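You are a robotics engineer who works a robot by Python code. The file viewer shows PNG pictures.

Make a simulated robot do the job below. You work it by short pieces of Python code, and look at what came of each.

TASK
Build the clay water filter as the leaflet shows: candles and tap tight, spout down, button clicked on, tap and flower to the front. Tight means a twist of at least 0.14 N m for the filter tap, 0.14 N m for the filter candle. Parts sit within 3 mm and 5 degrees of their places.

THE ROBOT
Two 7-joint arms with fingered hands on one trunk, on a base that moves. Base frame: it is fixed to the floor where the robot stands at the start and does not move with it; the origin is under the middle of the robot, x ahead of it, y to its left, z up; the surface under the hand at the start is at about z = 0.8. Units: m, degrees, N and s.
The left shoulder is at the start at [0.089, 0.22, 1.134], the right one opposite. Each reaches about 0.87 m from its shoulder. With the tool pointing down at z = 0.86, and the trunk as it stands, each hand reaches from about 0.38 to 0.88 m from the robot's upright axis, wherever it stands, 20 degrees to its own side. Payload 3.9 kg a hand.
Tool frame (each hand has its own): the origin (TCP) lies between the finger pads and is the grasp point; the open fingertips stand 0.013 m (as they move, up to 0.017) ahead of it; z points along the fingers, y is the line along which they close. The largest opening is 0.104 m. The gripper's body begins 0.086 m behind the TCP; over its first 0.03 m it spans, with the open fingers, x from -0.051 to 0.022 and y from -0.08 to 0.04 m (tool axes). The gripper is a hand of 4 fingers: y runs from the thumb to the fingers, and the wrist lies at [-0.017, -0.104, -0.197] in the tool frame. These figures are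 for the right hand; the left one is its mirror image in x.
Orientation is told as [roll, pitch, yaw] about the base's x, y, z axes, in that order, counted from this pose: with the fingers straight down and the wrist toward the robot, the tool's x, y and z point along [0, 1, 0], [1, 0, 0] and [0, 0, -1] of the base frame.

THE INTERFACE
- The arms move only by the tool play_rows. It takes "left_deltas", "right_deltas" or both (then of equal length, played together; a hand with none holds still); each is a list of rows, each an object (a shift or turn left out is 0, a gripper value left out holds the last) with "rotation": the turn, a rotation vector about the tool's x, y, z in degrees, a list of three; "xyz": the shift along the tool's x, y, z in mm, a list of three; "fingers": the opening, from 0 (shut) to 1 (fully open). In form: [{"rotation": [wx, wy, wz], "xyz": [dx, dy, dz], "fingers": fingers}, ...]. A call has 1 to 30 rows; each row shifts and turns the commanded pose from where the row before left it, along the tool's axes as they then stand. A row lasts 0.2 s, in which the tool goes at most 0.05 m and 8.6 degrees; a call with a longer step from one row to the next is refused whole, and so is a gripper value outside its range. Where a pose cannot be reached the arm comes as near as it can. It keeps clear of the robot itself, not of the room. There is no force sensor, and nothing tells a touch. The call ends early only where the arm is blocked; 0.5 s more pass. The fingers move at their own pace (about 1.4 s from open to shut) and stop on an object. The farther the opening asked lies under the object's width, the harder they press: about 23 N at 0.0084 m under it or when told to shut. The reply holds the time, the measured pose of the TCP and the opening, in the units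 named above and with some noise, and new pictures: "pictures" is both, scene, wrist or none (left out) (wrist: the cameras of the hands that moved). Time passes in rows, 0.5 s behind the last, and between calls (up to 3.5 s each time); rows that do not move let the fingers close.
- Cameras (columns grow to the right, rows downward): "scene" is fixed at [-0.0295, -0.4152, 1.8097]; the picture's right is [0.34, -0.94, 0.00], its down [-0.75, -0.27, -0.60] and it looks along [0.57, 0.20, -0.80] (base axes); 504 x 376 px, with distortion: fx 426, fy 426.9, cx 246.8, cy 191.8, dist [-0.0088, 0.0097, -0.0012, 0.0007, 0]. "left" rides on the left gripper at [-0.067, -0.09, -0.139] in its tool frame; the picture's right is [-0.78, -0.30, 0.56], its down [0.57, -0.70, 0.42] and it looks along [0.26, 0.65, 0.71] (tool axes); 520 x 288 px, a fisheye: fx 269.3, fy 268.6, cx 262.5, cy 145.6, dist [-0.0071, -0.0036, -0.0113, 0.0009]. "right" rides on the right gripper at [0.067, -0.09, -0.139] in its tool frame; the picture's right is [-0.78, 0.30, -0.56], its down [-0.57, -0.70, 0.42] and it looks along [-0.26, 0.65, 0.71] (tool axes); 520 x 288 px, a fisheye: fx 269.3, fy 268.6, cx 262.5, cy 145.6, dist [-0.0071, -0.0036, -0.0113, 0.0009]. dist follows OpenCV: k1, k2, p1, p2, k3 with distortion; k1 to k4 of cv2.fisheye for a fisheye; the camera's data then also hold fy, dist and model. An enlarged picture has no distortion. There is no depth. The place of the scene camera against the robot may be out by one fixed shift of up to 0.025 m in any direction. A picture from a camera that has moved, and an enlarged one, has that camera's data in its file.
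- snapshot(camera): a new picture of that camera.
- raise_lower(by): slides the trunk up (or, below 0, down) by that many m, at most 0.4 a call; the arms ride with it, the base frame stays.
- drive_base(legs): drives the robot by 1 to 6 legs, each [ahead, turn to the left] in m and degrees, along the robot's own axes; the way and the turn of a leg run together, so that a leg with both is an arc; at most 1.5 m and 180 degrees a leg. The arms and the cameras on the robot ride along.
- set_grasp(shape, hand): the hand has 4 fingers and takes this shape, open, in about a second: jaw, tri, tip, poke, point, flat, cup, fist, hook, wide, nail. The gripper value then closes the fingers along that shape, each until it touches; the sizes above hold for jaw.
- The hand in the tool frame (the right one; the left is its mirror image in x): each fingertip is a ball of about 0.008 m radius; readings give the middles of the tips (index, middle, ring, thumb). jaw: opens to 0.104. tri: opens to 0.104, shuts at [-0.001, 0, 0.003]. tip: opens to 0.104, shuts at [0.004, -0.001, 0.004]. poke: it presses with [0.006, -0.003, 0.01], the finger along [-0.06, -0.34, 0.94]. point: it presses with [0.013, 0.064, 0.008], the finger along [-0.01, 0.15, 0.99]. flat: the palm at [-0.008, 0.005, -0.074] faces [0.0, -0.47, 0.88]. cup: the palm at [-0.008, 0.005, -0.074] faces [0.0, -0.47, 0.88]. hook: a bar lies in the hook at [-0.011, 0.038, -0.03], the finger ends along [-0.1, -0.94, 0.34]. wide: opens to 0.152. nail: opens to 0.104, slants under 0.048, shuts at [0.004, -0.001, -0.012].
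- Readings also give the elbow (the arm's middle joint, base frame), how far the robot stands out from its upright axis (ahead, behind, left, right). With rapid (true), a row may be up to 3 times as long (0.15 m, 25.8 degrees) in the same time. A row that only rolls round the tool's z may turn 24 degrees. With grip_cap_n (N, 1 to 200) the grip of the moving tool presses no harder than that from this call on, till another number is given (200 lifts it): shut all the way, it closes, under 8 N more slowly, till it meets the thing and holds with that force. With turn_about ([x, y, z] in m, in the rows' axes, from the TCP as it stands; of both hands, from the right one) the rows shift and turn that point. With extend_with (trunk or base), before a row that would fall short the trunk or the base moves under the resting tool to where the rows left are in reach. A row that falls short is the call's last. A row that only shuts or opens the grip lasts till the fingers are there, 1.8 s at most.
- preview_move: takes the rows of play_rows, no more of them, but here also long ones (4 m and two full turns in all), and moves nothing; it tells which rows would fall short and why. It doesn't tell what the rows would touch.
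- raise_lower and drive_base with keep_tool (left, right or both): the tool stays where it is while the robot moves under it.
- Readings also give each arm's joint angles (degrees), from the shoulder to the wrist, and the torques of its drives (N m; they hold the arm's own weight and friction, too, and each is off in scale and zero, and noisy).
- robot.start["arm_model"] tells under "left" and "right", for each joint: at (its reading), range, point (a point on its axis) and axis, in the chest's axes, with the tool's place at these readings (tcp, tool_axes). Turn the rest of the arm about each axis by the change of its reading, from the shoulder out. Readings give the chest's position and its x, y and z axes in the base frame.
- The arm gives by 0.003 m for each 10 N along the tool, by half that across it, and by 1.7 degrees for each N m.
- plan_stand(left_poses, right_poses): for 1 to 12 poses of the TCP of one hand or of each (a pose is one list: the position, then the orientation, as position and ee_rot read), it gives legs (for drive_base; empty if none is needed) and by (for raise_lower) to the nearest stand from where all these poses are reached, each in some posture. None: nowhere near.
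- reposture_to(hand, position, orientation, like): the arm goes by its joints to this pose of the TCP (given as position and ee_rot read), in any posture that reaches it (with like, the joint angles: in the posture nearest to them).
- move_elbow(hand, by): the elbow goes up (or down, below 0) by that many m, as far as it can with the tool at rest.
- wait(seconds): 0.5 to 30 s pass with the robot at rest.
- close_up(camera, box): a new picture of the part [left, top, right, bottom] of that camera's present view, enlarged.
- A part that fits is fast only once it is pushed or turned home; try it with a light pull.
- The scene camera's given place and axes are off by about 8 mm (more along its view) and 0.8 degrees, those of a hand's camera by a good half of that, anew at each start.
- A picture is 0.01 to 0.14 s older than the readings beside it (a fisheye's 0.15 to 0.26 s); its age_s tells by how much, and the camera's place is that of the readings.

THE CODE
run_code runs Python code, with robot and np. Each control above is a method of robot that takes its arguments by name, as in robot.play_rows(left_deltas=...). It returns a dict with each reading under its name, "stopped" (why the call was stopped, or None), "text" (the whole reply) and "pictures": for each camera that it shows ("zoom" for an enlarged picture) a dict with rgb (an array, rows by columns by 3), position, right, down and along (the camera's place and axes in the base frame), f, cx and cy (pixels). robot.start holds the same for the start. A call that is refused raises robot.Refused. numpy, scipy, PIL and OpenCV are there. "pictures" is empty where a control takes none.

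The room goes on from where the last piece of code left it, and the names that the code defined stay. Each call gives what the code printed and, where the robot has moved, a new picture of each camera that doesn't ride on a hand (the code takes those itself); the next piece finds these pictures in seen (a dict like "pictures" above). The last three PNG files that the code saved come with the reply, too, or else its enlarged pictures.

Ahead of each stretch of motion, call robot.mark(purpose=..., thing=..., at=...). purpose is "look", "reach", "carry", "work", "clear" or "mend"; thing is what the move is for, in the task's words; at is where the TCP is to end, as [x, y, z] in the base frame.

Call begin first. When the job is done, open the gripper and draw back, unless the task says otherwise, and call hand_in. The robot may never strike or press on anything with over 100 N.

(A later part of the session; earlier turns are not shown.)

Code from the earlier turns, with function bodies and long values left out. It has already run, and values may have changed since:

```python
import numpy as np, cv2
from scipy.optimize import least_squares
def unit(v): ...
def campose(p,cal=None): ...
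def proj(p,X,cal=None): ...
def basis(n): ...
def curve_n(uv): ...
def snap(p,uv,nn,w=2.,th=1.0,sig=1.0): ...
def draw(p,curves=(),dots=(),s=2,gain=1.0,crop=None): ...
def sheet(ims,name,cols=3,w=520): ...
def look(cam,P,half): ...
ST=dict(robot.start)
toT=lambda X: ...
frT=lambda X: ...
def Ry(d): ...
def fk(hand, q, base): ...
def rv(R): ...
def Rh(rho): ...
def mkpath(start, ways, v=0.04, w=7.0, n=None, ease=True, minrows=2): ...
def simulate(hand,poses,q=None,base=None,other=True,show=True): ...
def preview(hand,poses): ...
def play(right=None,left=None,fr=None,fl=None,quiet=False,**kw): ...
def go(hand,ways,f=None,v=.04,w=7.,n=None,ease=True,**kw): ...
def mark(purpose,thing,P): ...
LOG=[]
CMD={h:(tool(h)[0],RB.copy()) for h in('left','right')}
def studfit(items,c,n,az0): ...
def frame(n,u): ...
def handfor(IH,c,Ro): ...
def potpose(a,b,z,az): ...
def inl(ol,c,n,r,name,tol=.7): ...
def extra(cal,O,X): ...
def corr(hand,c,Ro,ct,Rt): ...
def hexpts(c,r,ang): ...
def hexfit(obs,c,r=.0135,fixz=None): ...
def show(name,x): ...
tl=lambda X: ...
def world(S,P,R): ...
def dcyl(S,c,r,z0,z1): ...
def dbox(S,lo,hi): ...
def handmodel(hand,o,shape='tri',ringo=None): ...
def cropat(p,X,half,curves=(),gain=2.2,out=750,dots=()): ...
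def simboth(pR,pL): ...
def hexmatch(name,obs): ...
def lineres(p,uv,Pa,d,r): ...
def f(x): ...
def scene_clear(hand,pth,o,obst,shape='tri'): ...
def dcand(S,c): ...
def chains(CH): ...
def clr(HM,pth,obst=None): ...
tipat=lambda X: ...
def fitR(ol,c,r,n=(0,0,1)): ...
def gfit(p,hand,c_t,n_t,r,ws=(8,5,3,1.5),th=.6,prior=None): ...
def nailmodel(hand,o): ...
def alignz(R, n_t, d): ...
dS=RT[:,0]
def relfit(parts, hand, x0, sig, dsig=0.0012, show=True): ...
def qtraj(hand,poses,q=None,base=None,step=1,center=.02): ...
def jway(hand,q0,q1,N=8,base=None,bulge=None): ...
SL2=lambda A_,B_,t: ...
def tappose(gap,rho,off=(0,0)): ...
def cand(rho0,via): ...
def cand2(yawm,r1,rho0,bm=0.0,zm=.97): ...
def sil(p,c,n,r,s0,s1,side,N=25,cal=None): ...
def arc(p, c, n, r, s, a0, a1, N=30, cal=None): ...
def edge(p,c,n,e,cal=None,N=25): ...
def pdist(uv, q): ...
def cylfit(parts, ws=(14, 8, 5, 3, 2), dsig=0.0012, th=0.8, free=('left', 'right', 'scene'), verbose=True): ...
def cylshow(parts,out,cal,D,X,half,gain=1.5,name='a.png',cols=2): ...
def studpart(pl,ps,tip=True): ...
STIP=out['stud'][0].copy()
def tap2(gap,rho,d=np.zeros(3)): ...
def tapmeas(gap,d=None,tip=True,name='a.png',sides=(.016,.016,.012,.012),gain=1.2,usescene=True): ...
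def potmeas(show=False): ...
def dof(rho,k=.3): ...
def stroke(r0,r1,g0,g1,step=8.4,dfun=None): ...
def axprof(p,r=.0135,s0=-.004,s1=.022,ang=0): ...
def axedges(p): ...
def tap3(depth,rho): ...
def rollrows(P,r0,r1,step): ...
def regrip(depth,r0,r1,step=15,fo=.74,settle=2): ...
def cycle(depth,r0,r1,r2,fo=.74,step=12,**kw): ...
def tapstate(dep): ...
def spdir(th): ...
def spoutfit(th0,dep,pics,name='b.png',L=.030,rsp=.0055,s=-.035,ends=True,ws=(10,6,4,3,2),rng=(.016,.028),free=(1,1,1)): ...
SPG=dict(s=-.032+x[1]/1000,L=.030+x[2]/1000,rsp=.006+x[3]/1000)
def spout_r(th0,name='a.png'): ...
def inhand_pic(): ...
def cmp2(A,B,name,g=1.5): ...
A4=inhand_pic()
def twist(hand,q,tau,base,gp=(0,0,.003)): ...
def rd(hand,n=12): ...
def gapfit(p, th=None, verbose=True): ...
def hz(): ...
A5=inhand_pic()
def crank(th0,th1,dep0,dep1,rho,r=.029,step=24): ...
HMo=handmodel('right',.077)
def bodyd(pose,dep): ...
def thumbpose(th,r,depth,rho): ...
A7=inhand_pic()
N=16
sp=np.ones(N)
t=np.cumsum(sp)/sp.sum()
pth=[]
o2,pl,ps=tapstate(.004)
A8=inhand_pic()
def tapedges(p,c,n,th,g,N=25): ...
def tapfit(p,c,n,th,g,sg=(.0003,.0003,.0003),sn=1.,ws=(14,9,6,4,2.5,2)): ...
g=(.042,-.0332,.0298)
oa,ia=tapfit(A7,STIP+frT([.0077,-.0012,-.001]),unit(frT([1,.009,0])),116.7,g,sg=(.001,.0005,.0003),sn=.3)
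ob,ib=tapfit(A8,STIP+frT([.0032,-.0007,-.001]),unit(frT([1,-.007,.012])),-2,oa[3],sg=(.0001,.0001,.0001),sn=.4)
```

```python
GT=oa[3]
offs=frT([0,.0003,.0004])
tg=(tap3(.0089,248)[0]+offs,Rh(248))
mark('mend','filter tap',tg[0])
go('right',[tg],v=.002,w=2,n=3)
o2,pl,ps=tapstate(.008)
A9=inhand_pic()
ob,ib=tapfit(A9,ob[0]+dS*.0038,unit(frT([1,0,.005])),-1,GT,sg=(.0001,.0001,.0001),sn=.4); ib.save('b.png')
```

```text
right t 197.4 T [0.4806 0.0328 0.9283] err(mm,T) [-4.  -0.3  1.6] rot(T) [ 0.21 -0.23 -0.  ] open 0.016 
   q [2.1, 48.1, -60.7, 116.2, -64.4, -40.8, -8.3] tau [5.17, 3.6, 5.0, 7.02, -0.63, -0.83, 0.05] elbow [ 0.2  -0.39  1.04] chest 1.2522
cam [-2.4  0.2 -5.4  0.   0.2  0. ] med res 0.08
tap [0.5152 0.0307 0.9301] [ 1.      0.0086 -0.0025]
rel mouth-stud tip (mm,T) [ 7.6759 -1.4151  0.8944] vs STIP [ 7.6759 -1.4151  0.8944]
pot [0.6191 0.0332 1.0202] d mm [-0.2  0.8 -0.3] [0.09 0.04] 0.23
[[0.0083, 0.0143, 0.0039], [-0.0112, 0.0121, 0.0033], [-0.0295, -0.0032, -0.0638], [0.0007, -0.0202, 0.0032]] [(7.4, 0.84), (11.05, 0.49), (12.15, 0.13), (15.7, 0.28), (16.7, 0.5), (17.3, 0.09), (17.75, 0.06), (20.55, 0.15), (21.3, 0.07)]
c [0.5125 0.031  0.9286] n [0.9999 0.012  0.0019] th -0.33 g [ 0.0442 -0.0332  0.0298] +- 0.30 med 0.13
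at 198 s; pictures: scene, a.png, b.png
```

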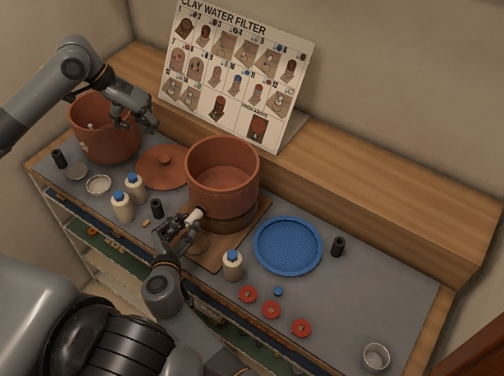

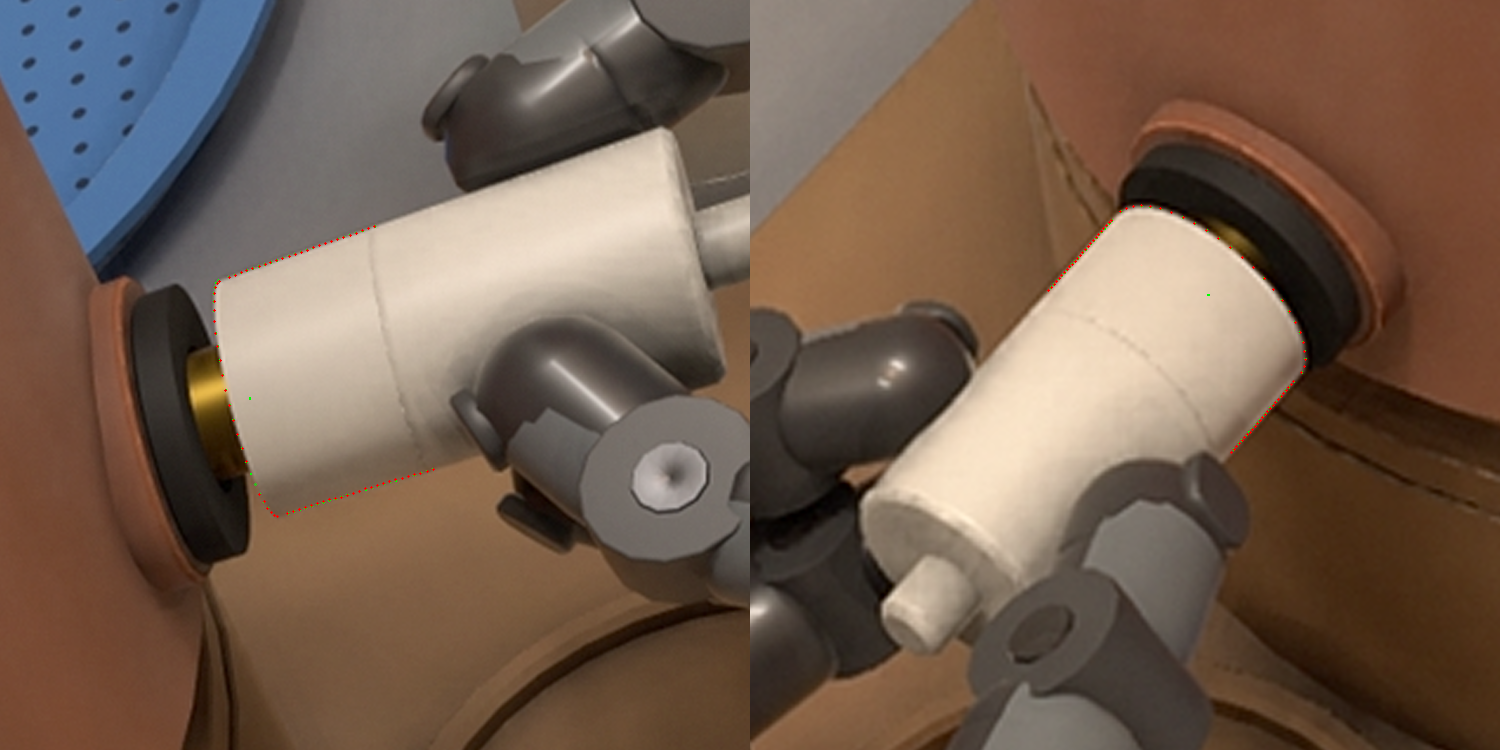

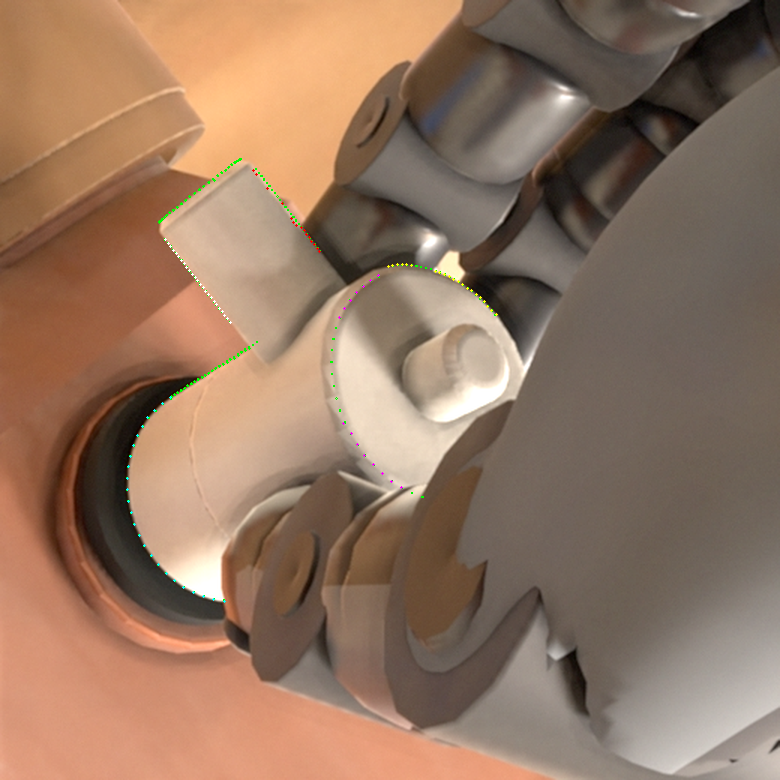

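```python
N=17; sp=np.ones(N); sp[[0,-1]]=.5; t=np.cumsum(sp)/sp.sum()
pth=[(tap3(.0089+.0009*x_,0)[0]+offs*(1-x_)+frT([0,.0004*x_,0]),Rh(248+(378-248)*x_)) for x_ in t]
mark('work','filter tap',pth[-1][0])
play(right=pth)
o2,pl,ps=tapstate(.0085)
A10=inhand_pic()
ob,ib=tapfit(A10,STIP+frT([.006,0,-.003]),unit(frT([1,0.005,0])),130,GT,sg=(.0001,.0001,.0001),sn=.4); ib.save('b.png')
```

```text
right t 201.9 T [0.4822 0.0306 0.9287] err(mm,T) [-3.3 -2.7  2.5] rot(T) [-0.01 -0.21 -0.14] open 0.0156 
   q [7.0, 17.2, -58.5, 70.5, -108.3, -99.2, 142.2] tau [6.66, -1.58, 2.17, 5.9, -0.12, -0.08, 0.07] elbow [ 0.19 -0.24  0.97] chest 1.2525
cam [-2.3  0.1 -5.6  0.   0.2  0. ] med res 0.09
tap [0.5159 0.0316 0.9302] [ 1.      0.0037 -0.0026]
rel mouth-stud tip (mm,T) [ 8.3354 -0.6043  1.0574] vs STIP [ 8.3354 -0.6043  1.0574]
pot [0.6194 0.0333 1.0202] d mm [ 0.1  0.9 -0.3] [0.09 0.02] 0.23
[[0.0083, 0.0143, 0.0039], [-0.0112, 0.0121, 0.0033], [-0.0295, -0.0032, -0.0638], [0.0003, -0.0188, 0.002]] [(8.35, 0.9), (11.45, 0.55), (12.55, 0.09), (16.15, 0.28), (16.6, 0.34), (17.15, 0.5), (17.75, 0.09), (18.15, 0.06), (19.3, 0.03), (20.95, 0.13), (21.7, 0.07)]
c [0.5137 0.0319 0.9271] n [1.     0.0065 0.0011] th 127.92 g [ 0.0442 -0.0332  0.0298] +- 0.28 med 0.08
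at 202 s; pictures: scene, a.png, b.png
```

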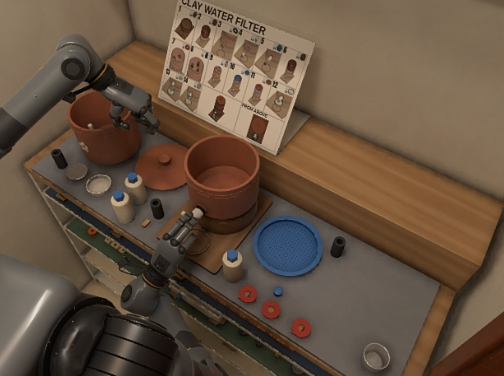

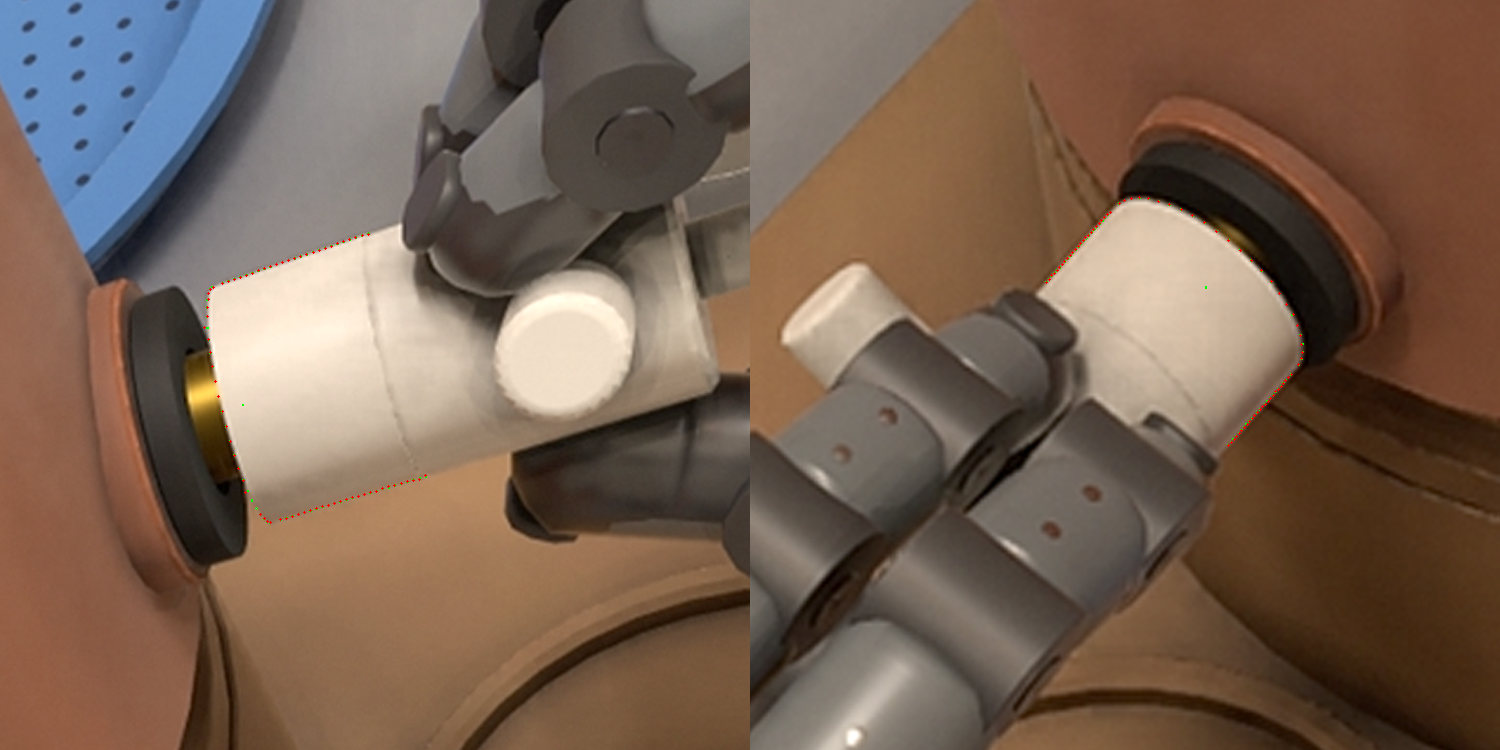

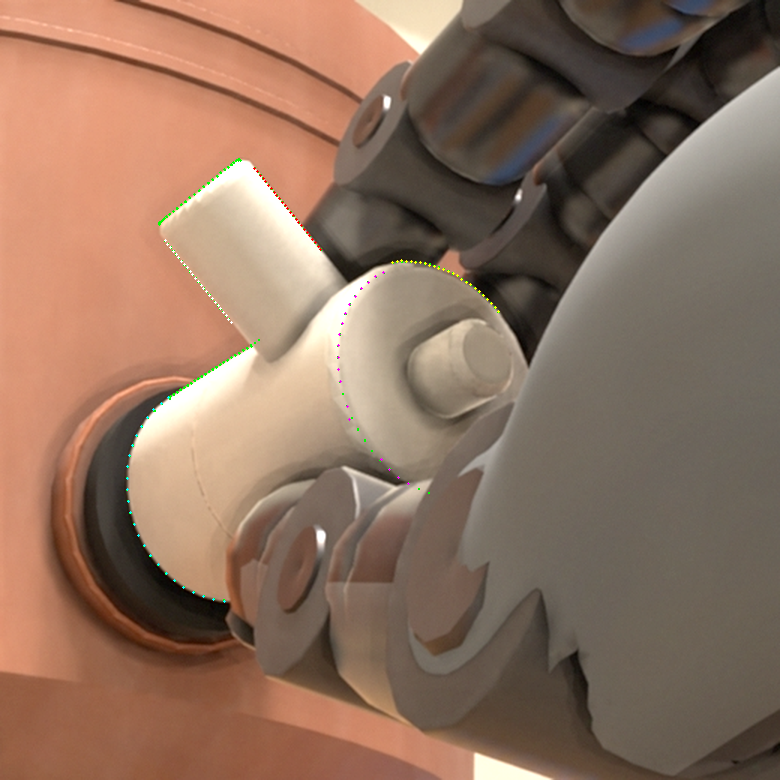

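```python
AXO=frT([0,-.0005,0])
a=mkpath(CMD['right'],[(tap3(.0088,0)[0]+AXO,Rh(378))],n=4,ease=False)
b=[thumbpose(th,r,.0088,ro) for th,r,ro in[(30,.043,377),(50,.034,376),(72,.029,375)]]
N=39; sp=np.ones(N); sp[-1]=.3; sp[-2]=.7; t=np.cumsum(sp)/sp.sum()
c1=[thumbpose(72+(985-72)*x_,.029,.0088+.0037*x_,np.interp(x_,[0,.75,1],[375,360,305])) for x_ in t]
print(clr(HMo,a+b+c1),min(bodyd((p[0]-AXO,p[1]),.0125) for p in b+c1)); simulate('right',a+b+c1); preview('right',c1[-30:])
print(max(np.degrees(np.linalg.norm(rv(p[1].T@q[1]))) for p,q in zip(c1,c1[1:])))
```

```text
{'pot': (27.6, 34), 'stud': (14.7, 42)} 0.005144742746835504
sim right rows 46 ikerr 0.0000 margin 16 env 0.044 torso 0.045 other 0.215 [   8.   45.  -62.  101. -106.  -59.   76.]
preview: every row is in reach
right 
5.789473684210564
at 202 s; pictures: scene
```

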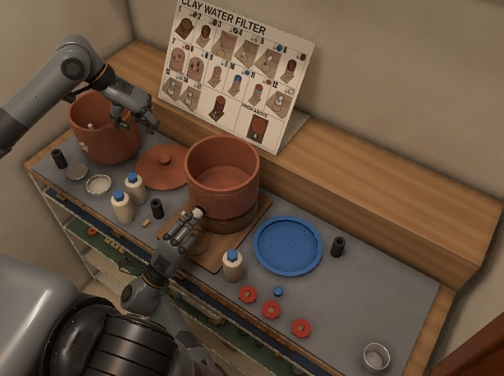

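```python
mark('work','filter tap',c1[-1][0])
play(right=a+b+c1,fr={0:.74})
o2,pl,ps=tapstate(.0125)
pr=look('right',STIP-dS*.015,.06)
sheet([cropat(p,STIP-dS*.015,.055,[],1.4) for p in (pl,ps,pr)],'b.png',2,750)
```

```text
right t 213.7 T [0.4863 0.0419 0.9564] err(mm,T) [-1.9 -0.7  0.2] rot(T) [-0.14 -0.36  0.11] open 0.0756 
   q [6.8, 44.8, -60.8, 101.7, -107.1, -58.5, 76.1] tau [5.26, 3.16, 3.49, 6.19, 0.12, -0.8, 0.17] elbow [ 0.22 -0.36  1.03] chest 1.2525
cam [-2.   0.2 -4.7  0.1  0.2  0. ] med res 0.06
tap [0.5196 0.0317 0.93  ] [ 1.      0.0083 -0.0018]
rel mouth-stud tip (mm,T) [12.0873 -0.4068  0.7664] vs STIP [12.0873 -0.4068  0.7664]
pot [0.6194 0.0333 1.0202] d mm [ 0.1  0.9 -0.3] [0.08 0.04] 0.24
[[0.011, 0.046, 0.0044], [-0.011, 0.0461, 0.004], [-0.0299, -0.0071, -0.0532], [0.0003, -0.0474, 0.0025]] [(-3.55, 0.19), (12.0, 1.35), (12.55, 0.3), (16.1, 0.3), (16.6, 0.32), (17.1, 0.53), (17.7, 0.1), (18.15, 0.06), (18.7, 0.03), (20.95, 0.16), (21.65, 0.06)]
at 214 s; pictures: scene, a.png, b.png
```

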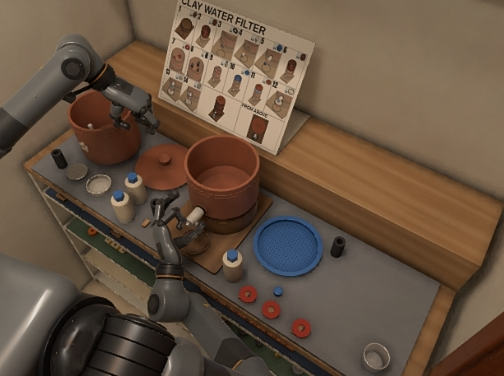

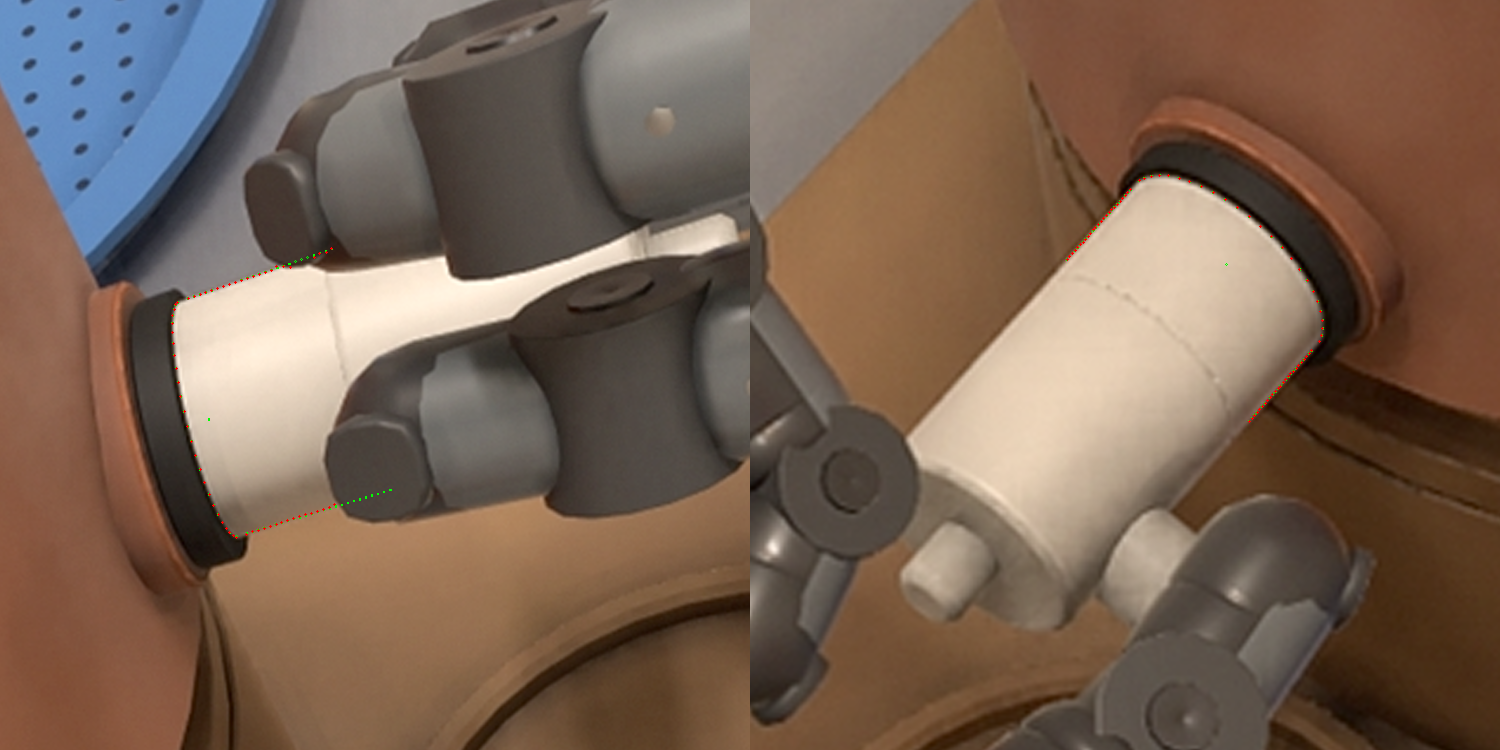

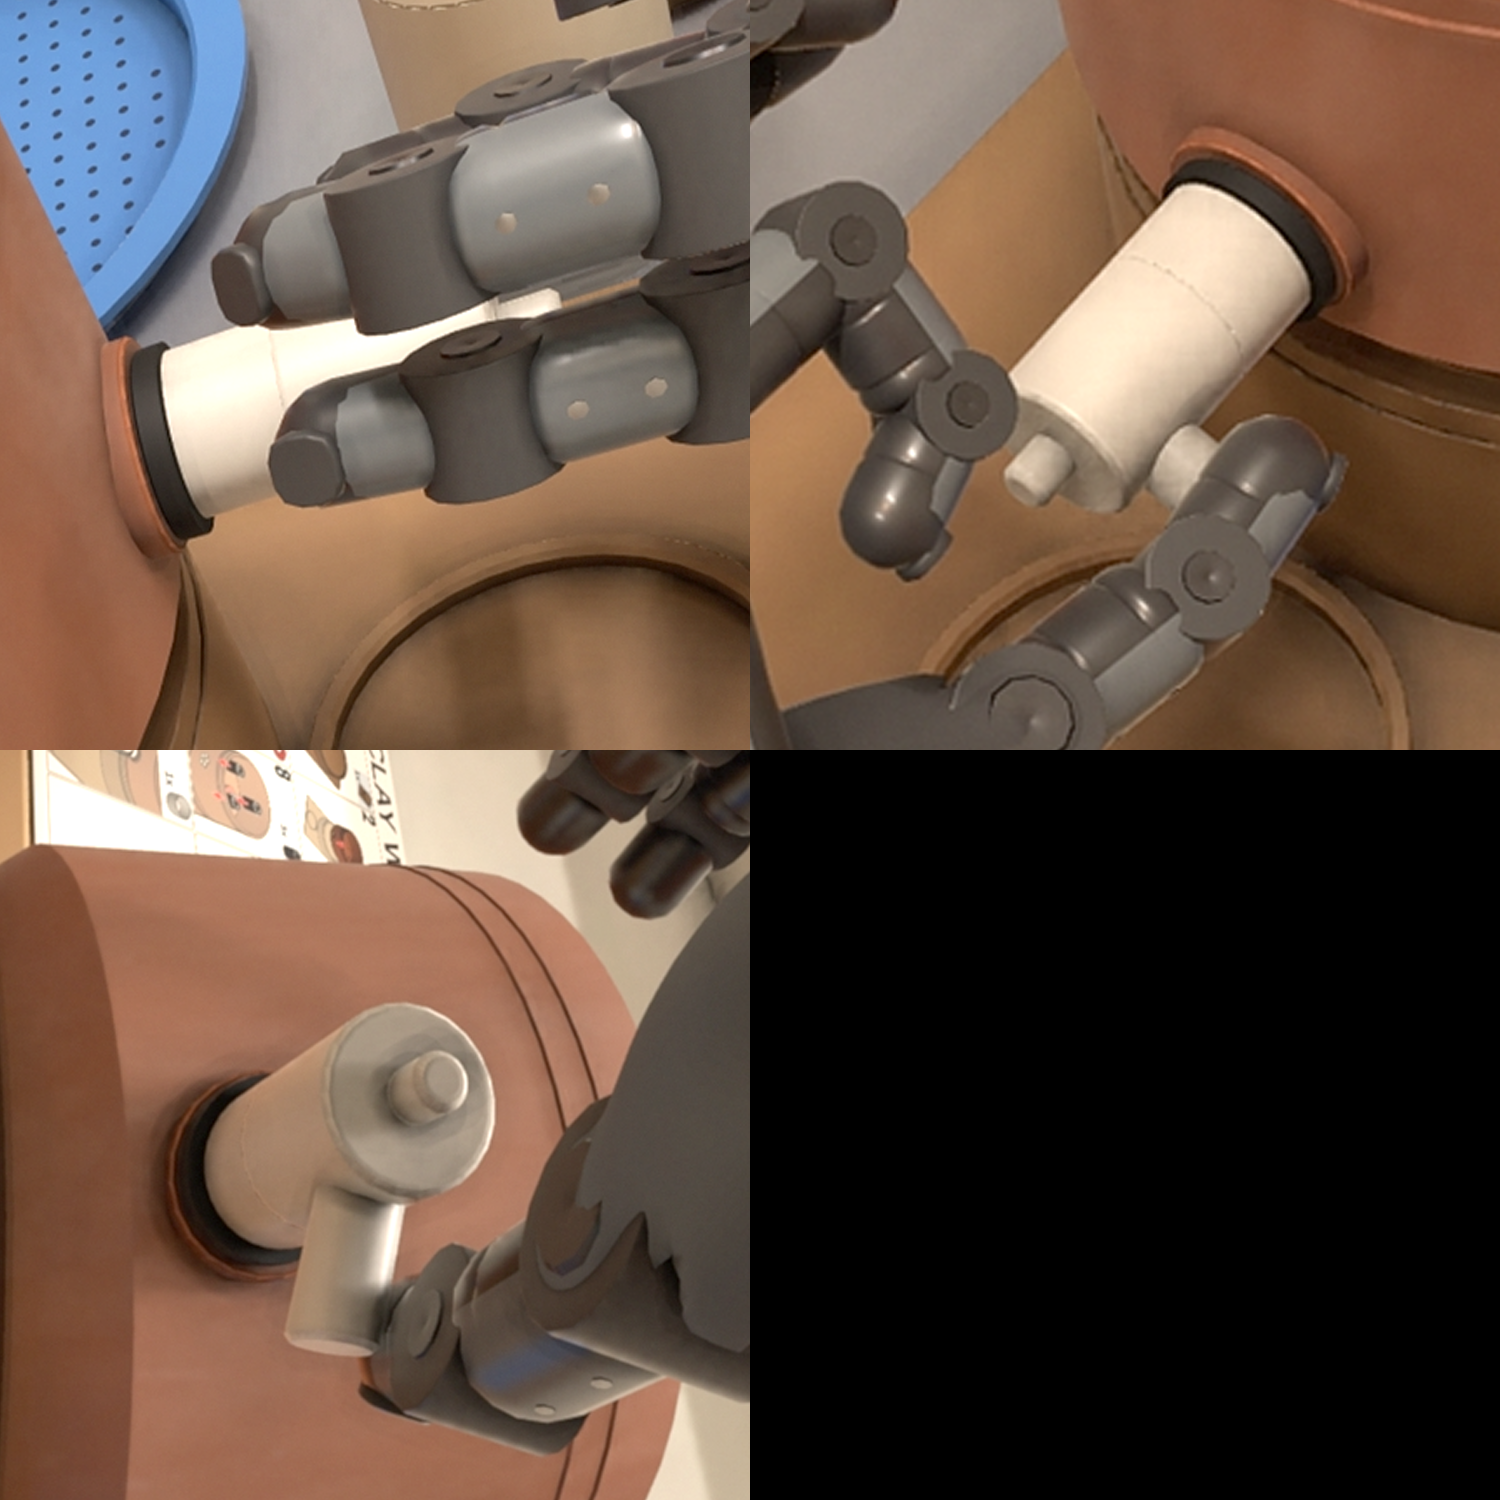

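```python
N=14; sp=np.ones(N); sp[[0,-1]]=.5; t=np.cumsum(sp)/sp.sum()
pth=[thumbpose(np.interp(x_,[0,.45,1],[265,250,197]),np.interp(x_,[0,.4,1],[.029,.0478,.0478]),.0125,305-108*x_) for x_ in t]
pth=[(p+frT([0,0,.0005]),R_) for p,R_ in pth]
print(clr(HMo,pth),min(bodyd((p[0]-AXO,p[1]),.0125) for p in pth))
mark('reach','filter tap',pth[-1][0])
play(right=pth+[pth[-1]],fr={len(pth)-2:.42,len(pth):0},settle=0,grip_cap_n=200)
print(ST['right_fingertips'])
P=CMD['right'][0]; mark('work','filter tap',P)
play(right=rollrows(P,197,282,8))
print(ST['right_fingertips'],twist('right',*LOG[-1][8:11])[:2])
A11=inhand_pic()
ob,ib=tapfit(A11,STIP+frT([.0105,-.001,-.001]),unit(frT([1,0.005,0])),358,GT,sg=(.0001,.0001,.0001),sn=.4,ws=(20,14,9,6,4,2.5,2)); ib.save('b.png')
o2,pl,ps=tapstate(.0125)
```

```text
{'pot': (28.5, 13), 'stud': (19.0, 0)} 0.007188276067480662
right t 218.6 T [0.4866 0.0299 0.9282] err(mm,T) [-1.5 -2.5  1.4] rot(T) [-0.12 -0.03 -0.19] open 0.018 
   q [18.2, 39.7, -72.8, 121.0, -27.0, -80.8, -71.5] tau [7.45, 1.01, 4.02, 7.27, -1.42, -0.1, -0.05] elbow [ 0.26 -0.33  1.03] chest 1.2516
[[0.0079, 0.0165, 0.0034], [-0.0111, 0.0157, 0.0028], [-0.0297, -0.0069, -0.0565], [0.0002, -0.0182, 0.0029]]
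right t 222.4 T [0.4873 0.0321 0.9289] err(mm,T) [-0.9 -0.2  2.1] rot(T) [-0.4  -0.22  0.17] open 0.0141 
   q [2.2, 47.8, -57.0, 105.3, -102.2, -43.9, 54.6] tau [7.51, 3.19, 5.38, 9.12, -0.53, -1.96, 0.06] elbow [ 0.2  -0.39  1.04] chest 1.2524
[[0.0074, 0.0157, 0.0043], [-0.0102, 0.0147, 0.0031], [-0.03, -0.005, -0.0639], [-0.001, -0.018, 0.0029]] [np.float64(0.5038269241250466), np.float64(0.12568258065924434)]
c [0.5172 0.0316 0.9289] n [ 0.9999  0.0147 -0.0067] th 364.05 g [ 0.0437 -0.0332  0.0298] +- 0.49 med 0.12
cam [-0.6  0.1 -0.6  0.1  0.4  0.1] med res 0.17
tap [0.5209 0.0321 0.9285] [ 0.9999  0.012  -0.006 ]
rel mouth-stud tip (mm,T) [13.3717 -0.037  -0.7205] vs STIP [13.3717 -0.037  -0.7205]
pot [0.6203 0.0335 1.0194] d mm [ 1.   1.1 -1.1] [ 0.17 -0.04] 0.25
[[0.0074, 0.0157, 0.0043], [-0.0102, 0.0147, 0.0031], [-0.03, -0.005, -0.0639], [-0.001, -0.018, 0.0029]] [(-3.2, 0.08), (-2.6, 0.16), (12.0, 0.03), (12.9, 1.24), (13.45, 0.16), (16.75, 0.33), (17.7, 0.56), (18.3, 0.09), (18.75, 0.06), (19.9, 0.03), (21.5, 0.2)]
at 225 s; pictures: scene, b.png, a.png
```

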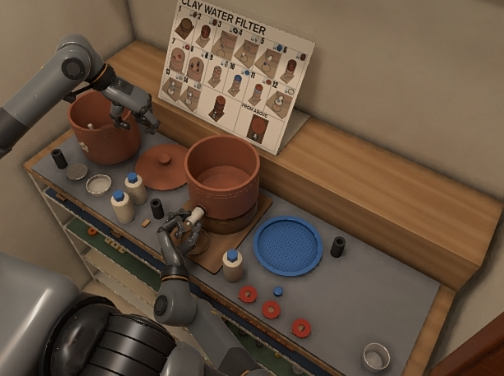

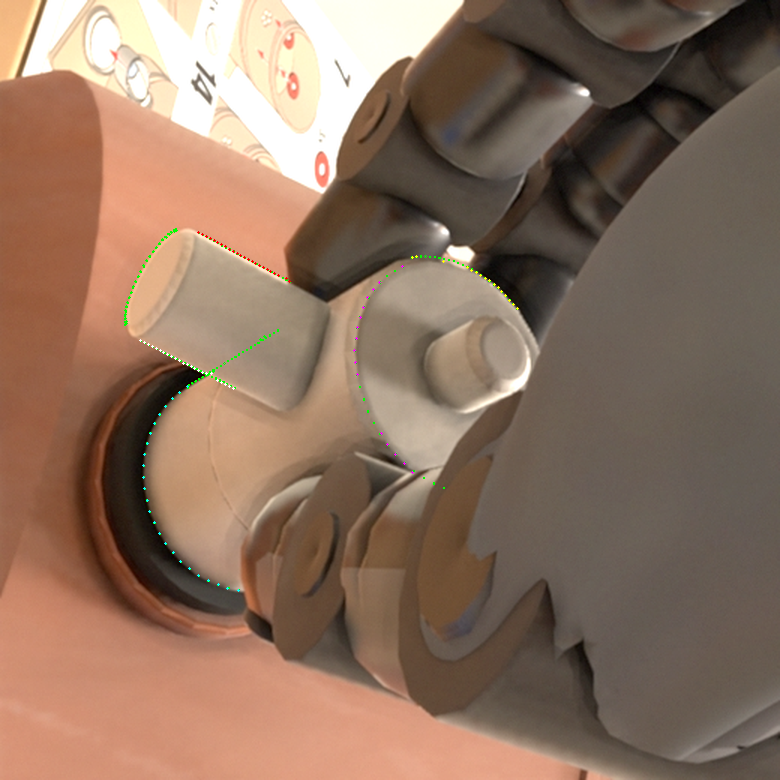

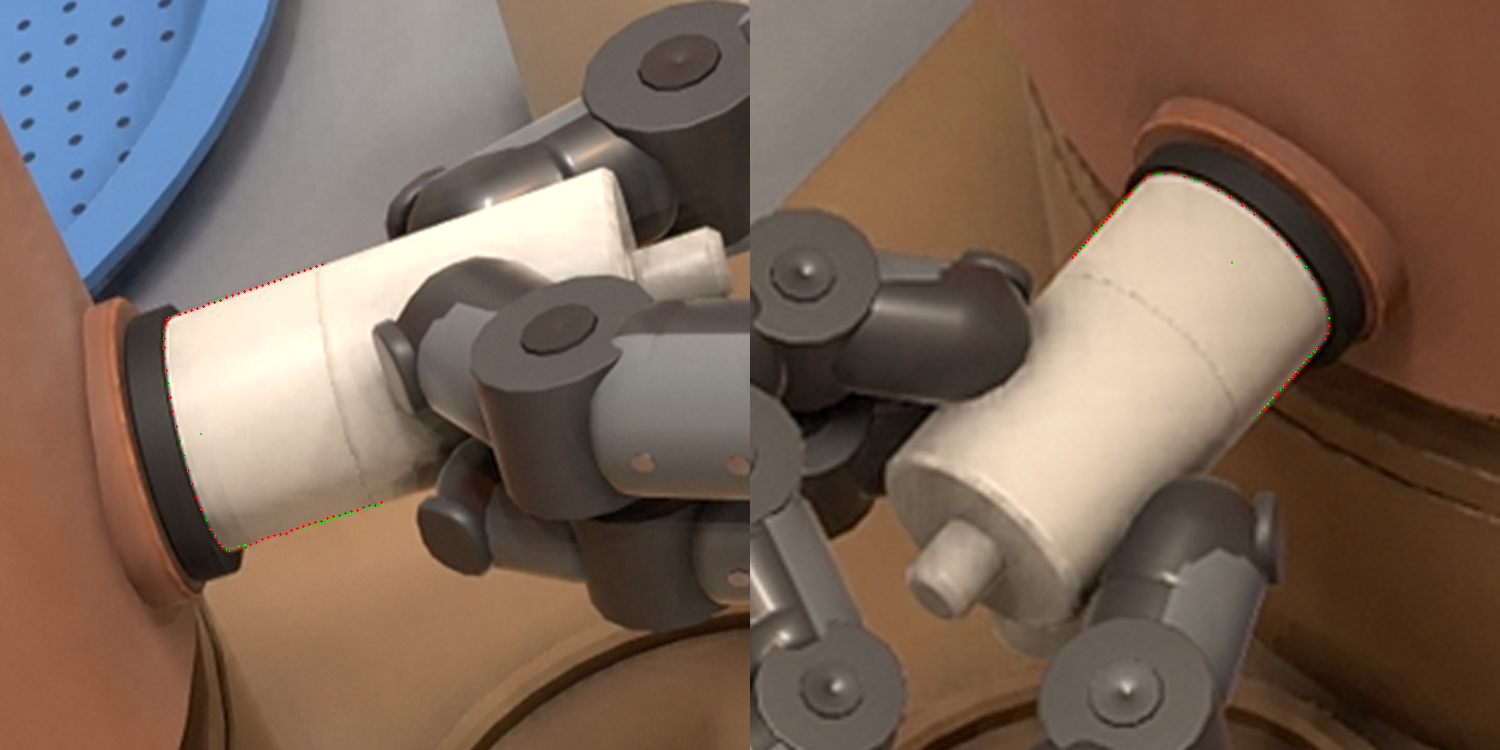

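```python
def tapedges(p,c,n,th,g,N=25):
    u=spdir(th); u=unit(u-n*(u@n)); Lt,s,L=g
    cs=c+n*s
    E=[sil(p,c,n,.013,-.004,-.0005,1,N),arc(p,c,n,.0128,0,-60,85,N),arc(p,c,n,.0128,-Lt+.0006,100,165,N),arc(p,c,n,.012,-Lt,-50,90,N),
            sil(p,cs,u,.006,.015,.028,1,N),sil(p,cs,u,.006,.015,.028,-1,N),arc(p,cs,u,.0055,L,*((105,255) if (campose(p)[0]-cs)@u>L else (-75,75)),N=N),
            sil(p,c,n,.004,-Lt-.0065,-Lt-.001,1,N),sil(p,c,n,.004,-Lt-.0065,-Lt-.001,-1,N)]
    return E
for A,c0,th0 in ((A9,[.005,-.0012,-.0006],0),(A10,[.0062,-.0003,-.002],128),(A11,[.0097,-.0006,-.0003],363),(A5,[.011,0,-.003],101),(A4,[.011,0,-.003],88)):
    ob,ib=tapfit(A,STIP+frT(c0),unit(frT([1,0.007,-.001])),th0,GT,sg=(.00001,.00001,.00001),sn=.3,ws=(12,9,6,4,2.5,2))
    if A is A11: ib.save('a.png')
    if A is A5: ib.save('b.png')
```

```text
c [0.5123 0.0309 0.9286] n [0.9999 0.0133 0.0001] th -0.37 g [ 0.0442 -0.0332  0.0298] +- 0.20 med 0.11
c [0.5136 0.0319 0.9271] n [1.     0.0066 0.0024] th 127.90 g [ 0.0442 -0.0332  0.0298] +- 0.18 med 0.1
c [0.5179 0.0319 0.9292] n [ 0.9998  0.0185 -0.0048] th 364.64 g [ 0.0442 -0.0332  0.0298] +- 0.18 med 0.19
c [0.5185 0.0314 0.926 ] n [ 1.      0.0042 -0.0007] th 100.66 g [ 0.0442 -0.0332  0.0298] +- 0.19 med 0.17
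c [0.5193 0.032  0.9266] n [1.     0.002  0.0046] th 86.85 g [ 0.0442 -0.0332  0.0298] +- 0.18 med 0.2
at 225 s; pictures: a.png, b.png
```

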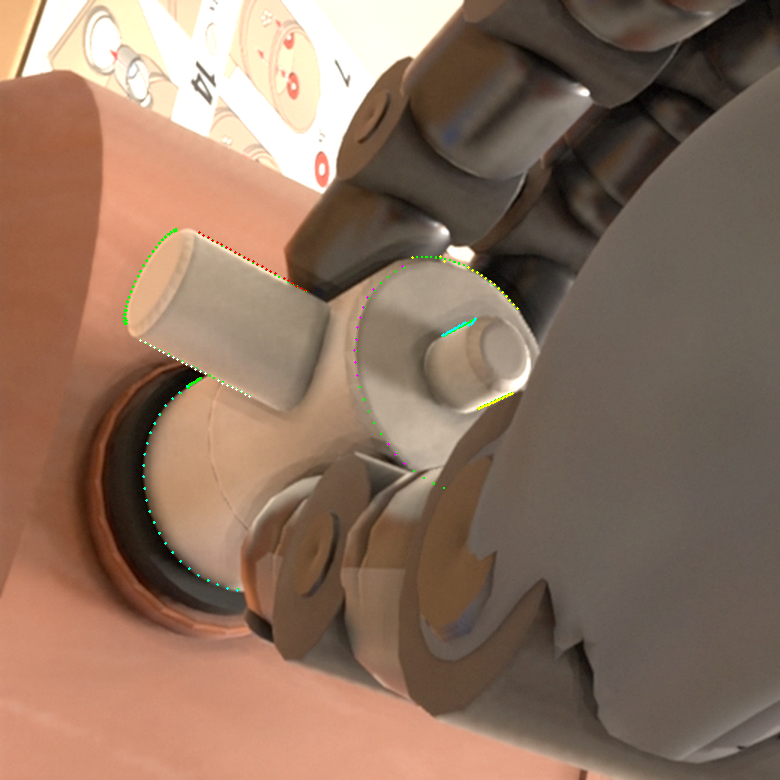

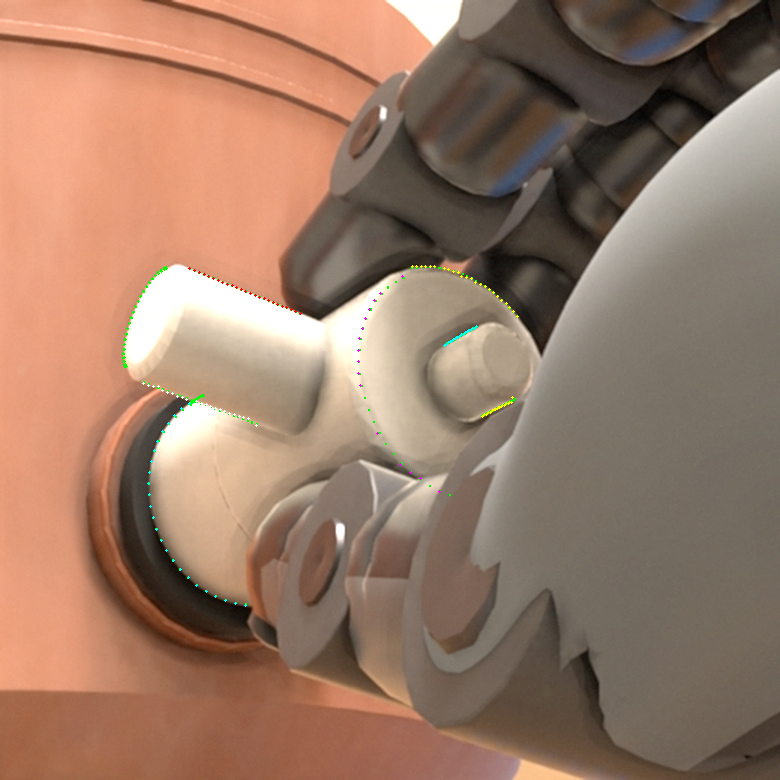

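```python
def tapnow(th0,c0=[.0097,-.0006,-.0003]):
    A=inhand_pic(); print(ST['right_fingertips'],'twist',round(twist('right',*LOG[-1][8:11])[0]-2.2*twist('right',*LOG[-1][8:11])[1]+.02,3))
    ob,ib=tapfit(A,STIP+frT(c0),unit(frT([1,0.01,-.001])),th0,GT,sg=(.00001,.00001,.00001),sn=.3,ws=(12,9,6,4,2.5,2)); ib.save('a.png'); return ob
play(right=[(P,Rh(280)),(P,Rh(278))])
ob=tapnow(3)
```

```text
right t 225.9 T [0.4867 0.0313 0.9284] err(mm,T) [-1.5 -1.1  1.6] rot(T) [-0.42 -0.1   0.27] open 0.0149 
   q [1.4, 48.0, -56.2, 106.7, -99.6, -41.3, 48.9] tau [7.34, 1.73, 5.08, 8.9, -0.57, -1.76, 0.12] elbow [ 0.2  -0.39  1.04] chest 1.2524
[[0.0075, 0.016, 0.004], [-0.0108, 0.0139, 0.0031], [-0.03, -0.005, -0.0639], [0.0013, -0.0185, 0.0025]] twist 0.311
c [0.5174 0.0314 0.9276] n [0.9999 0.0161 0.0003] th 6.04 g [ 0.0442 -0.0332  0.0298] +- 0.19 med 0.16
at 226 s; pictures: scene, a.png
```

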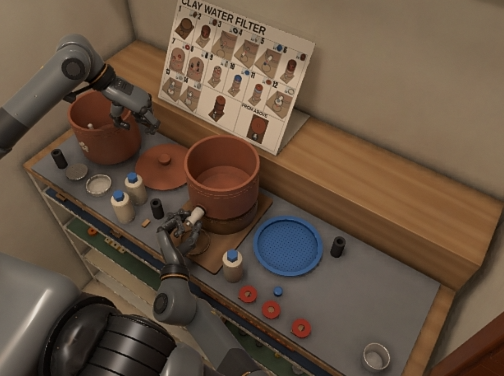

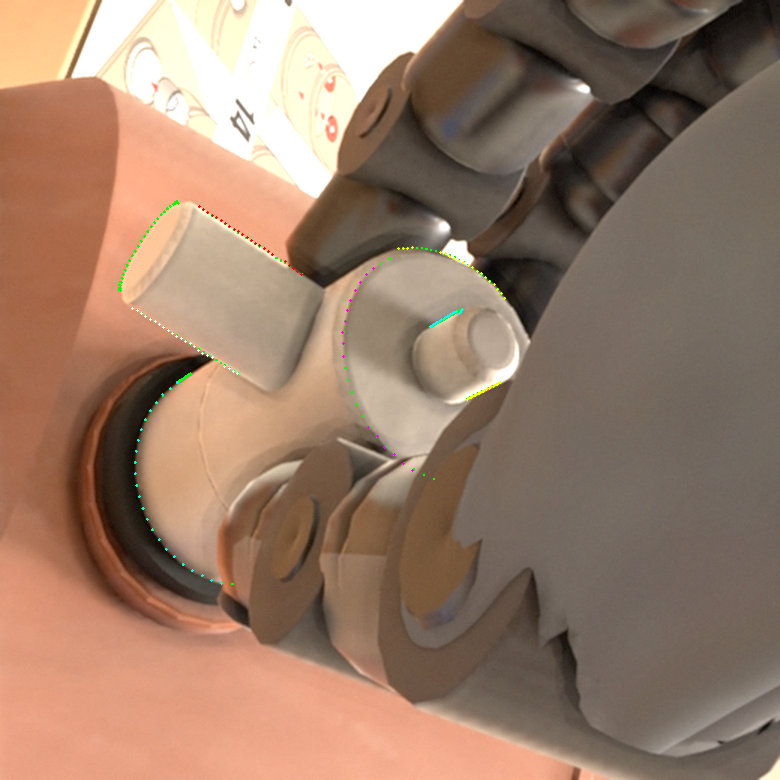

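```python
def wrench(L1,L0):
    p,R,ps_,ax=fk(L1[0],L1[8],L1[10]); J=np.hstack([np.cross(ax,p-ps_),ax]); w=1/np.array([1,1,.7,.7,.12,.12,.04])
    x=np.linalg.lstsq(J*w[:,None],(L1[9]-L0[9])*w,rcond=None)[0]; return np.round(toT(x[:3]),1),np.round(toT(x[3:]),2)
L55=[L for L in LOG if L[1]==55][0]; print(wrench(LOG[-1],L55),wrench(LOG[-2],L55))
mark('work','filter tap',P)
play(right=[(P,Rh(275)),(P,Rh(272))])
ob=tapnow(3); print(wrench(LOG[-1],L55))
```

```text
(array([-0.6,  2.2,  5.9]), array([ 0.22,  0.09, -0.4 ])) (array([-1.4, -2.5,  8.7]), array([-0.07,  0.54,  0.33]))
right t 227.1 T [0.4877 0.0309 0.9293] err(mm,T) [-0.5 -1.4  2.5] rot(T) [-0.17  0.09  0.34] open 0.0149 
   q [-0.1, 47.8, -54.8, 108.8, -94.6, -37.5, 39.0] tau [6.49, 3.0, 4.93, 7.5, -0.43, -1.32, 0.02] elbow [ 0.19 -0.39  1.04] chest 1.2533
[[0.0077, 0.0169, 0.004], [-0.0108, 0.0139, 0.0031], [-0.03, -0.005, -0.0639], [0.0028, -0.0172, 0.0026]] twist 0.133
c [0.5185 0.0311 0.9279] n [0.9999 0.0131 0.001 ] th 6.05 g [ 0.0442 -0.0332  0.0298] +- 0.20 med 0.11
(array([ 0.5, -0.5,  3.9]), array([0.07, 0.06, 0.28]))
at 229 s; pictures: scene, a.png
```

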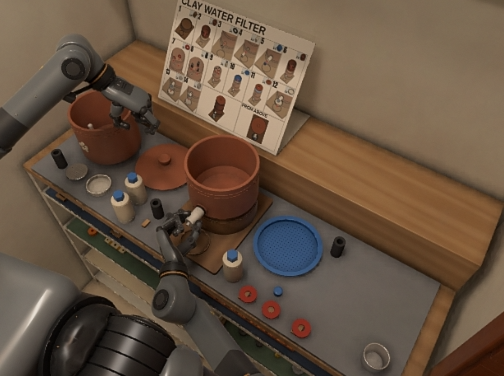

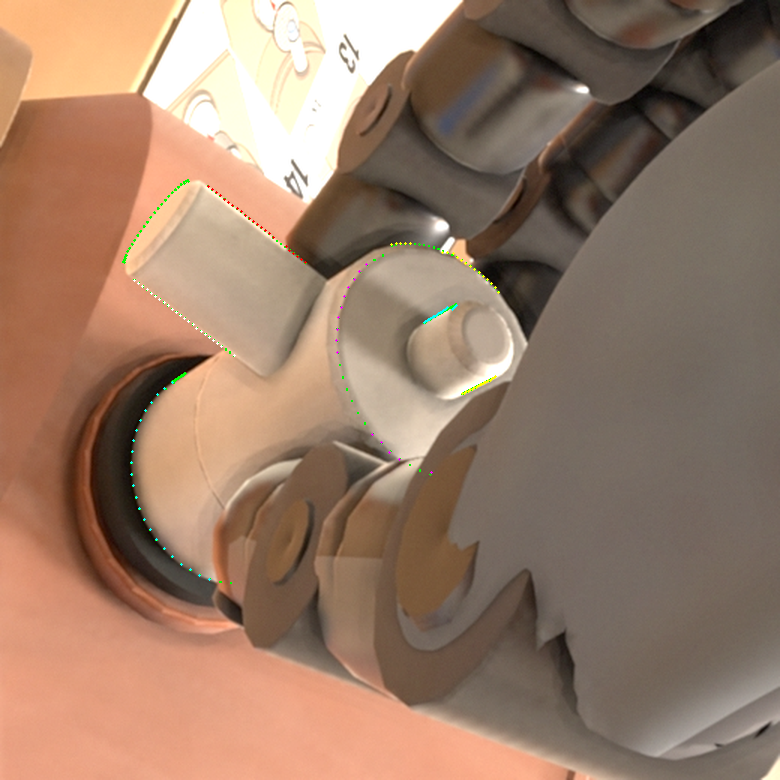

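```python
play(right=[(P,Rh(268)),(P,Rh(264)),(P,Rh(261))])
ob=tapnow(0)
```

```text
right t 230.6 T [0.4874 0.031  0.9292] err(mm,T) [-0.8 -1.3  2.5] rot(T) [0.6  0.15 0.36] open 0.0152 
   q [-2.7, 46.4, -53.1, 111.8, -83.7, -33.4, 18.2] tau [4.87, 2.63, 4.16, 8.05, -0.7, -1.11, -0.12] elbow [ 0.18 -0.39  1.04] chest 1.2533
[[0.0075, 0.0165, 0.0052], [-0.0108, 0.0139, 0.0031], [-0.03, -0.005, -0.0639], [0.0021, -0.0164, 0.003]] twist 0.015
c [0.5183 0.0312 0.9274] n [0.9999 0.0131 0.0001] th 4.84 g [ 0.0442 -0.0332  0.0298] +- 0.21 med 0.09
at 231 s; pictures: scene, a.png
```

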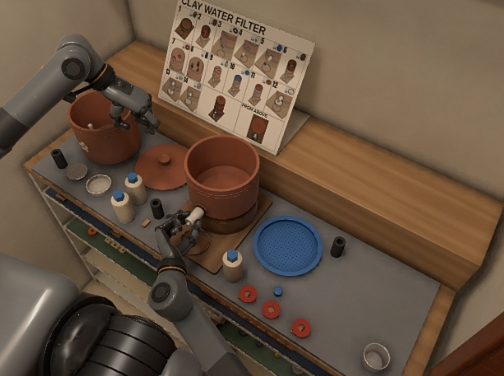

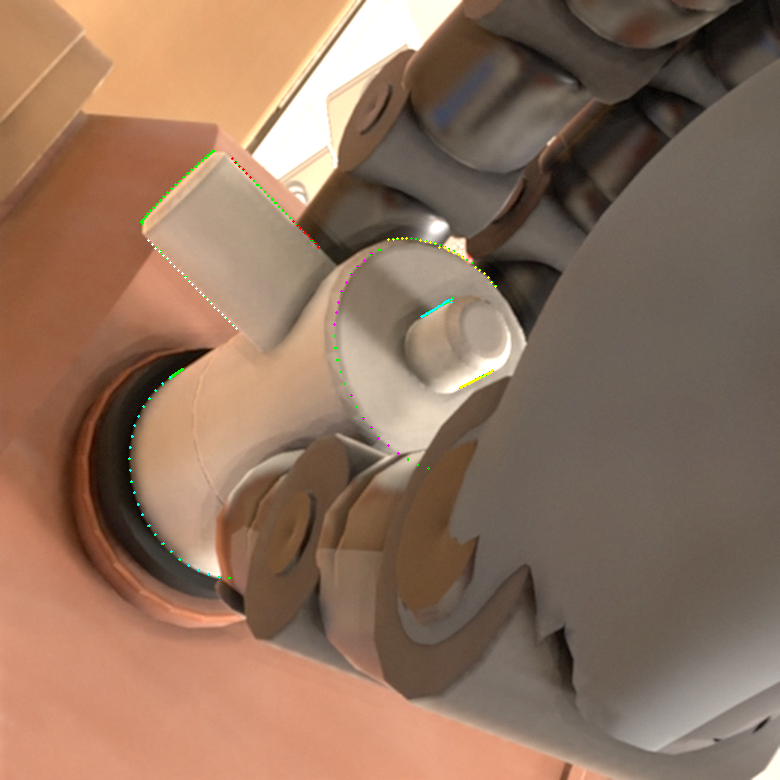

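```python
P=P-np.array([0,0,.0008])
play(right=[(P,Rh(258)),(P,Rh(255)),(P,Rh(252))])
ob=tapnow(0)
```

```text
right t 232.2 T [0.4859 0.0305 0.9277] err(mm,T) [-2.3 -1.8  1.8] rot(T) [0.17 0.08 0.32] open 0.0168 
   q [-2.9, 45.3, -54.3, 114.4, -70.5, -34.3, -3.0] tau [6.49, 1.76, 5.07, 9.26, -1.22, -0.9, -0.07] elbow [ 0.17 -0.38  1.03] chest 1.2533
[[0.0079, 0.0166, 0.0036], [-0.0112, 0.0156, 0.0034], [-0.03, -0.005, -0.0639], [-0.0035, -0.0171, 0.0025]] twist 0.156
c [0.5166 0.031  0.928 ] n [ 0.9999  0.0145 -0.001 ] th 4.95 g [ 0.0442 -0.0332  0.0298] +- 0.33 med 0.12
at 233 s; pictures: scene, a.png
```

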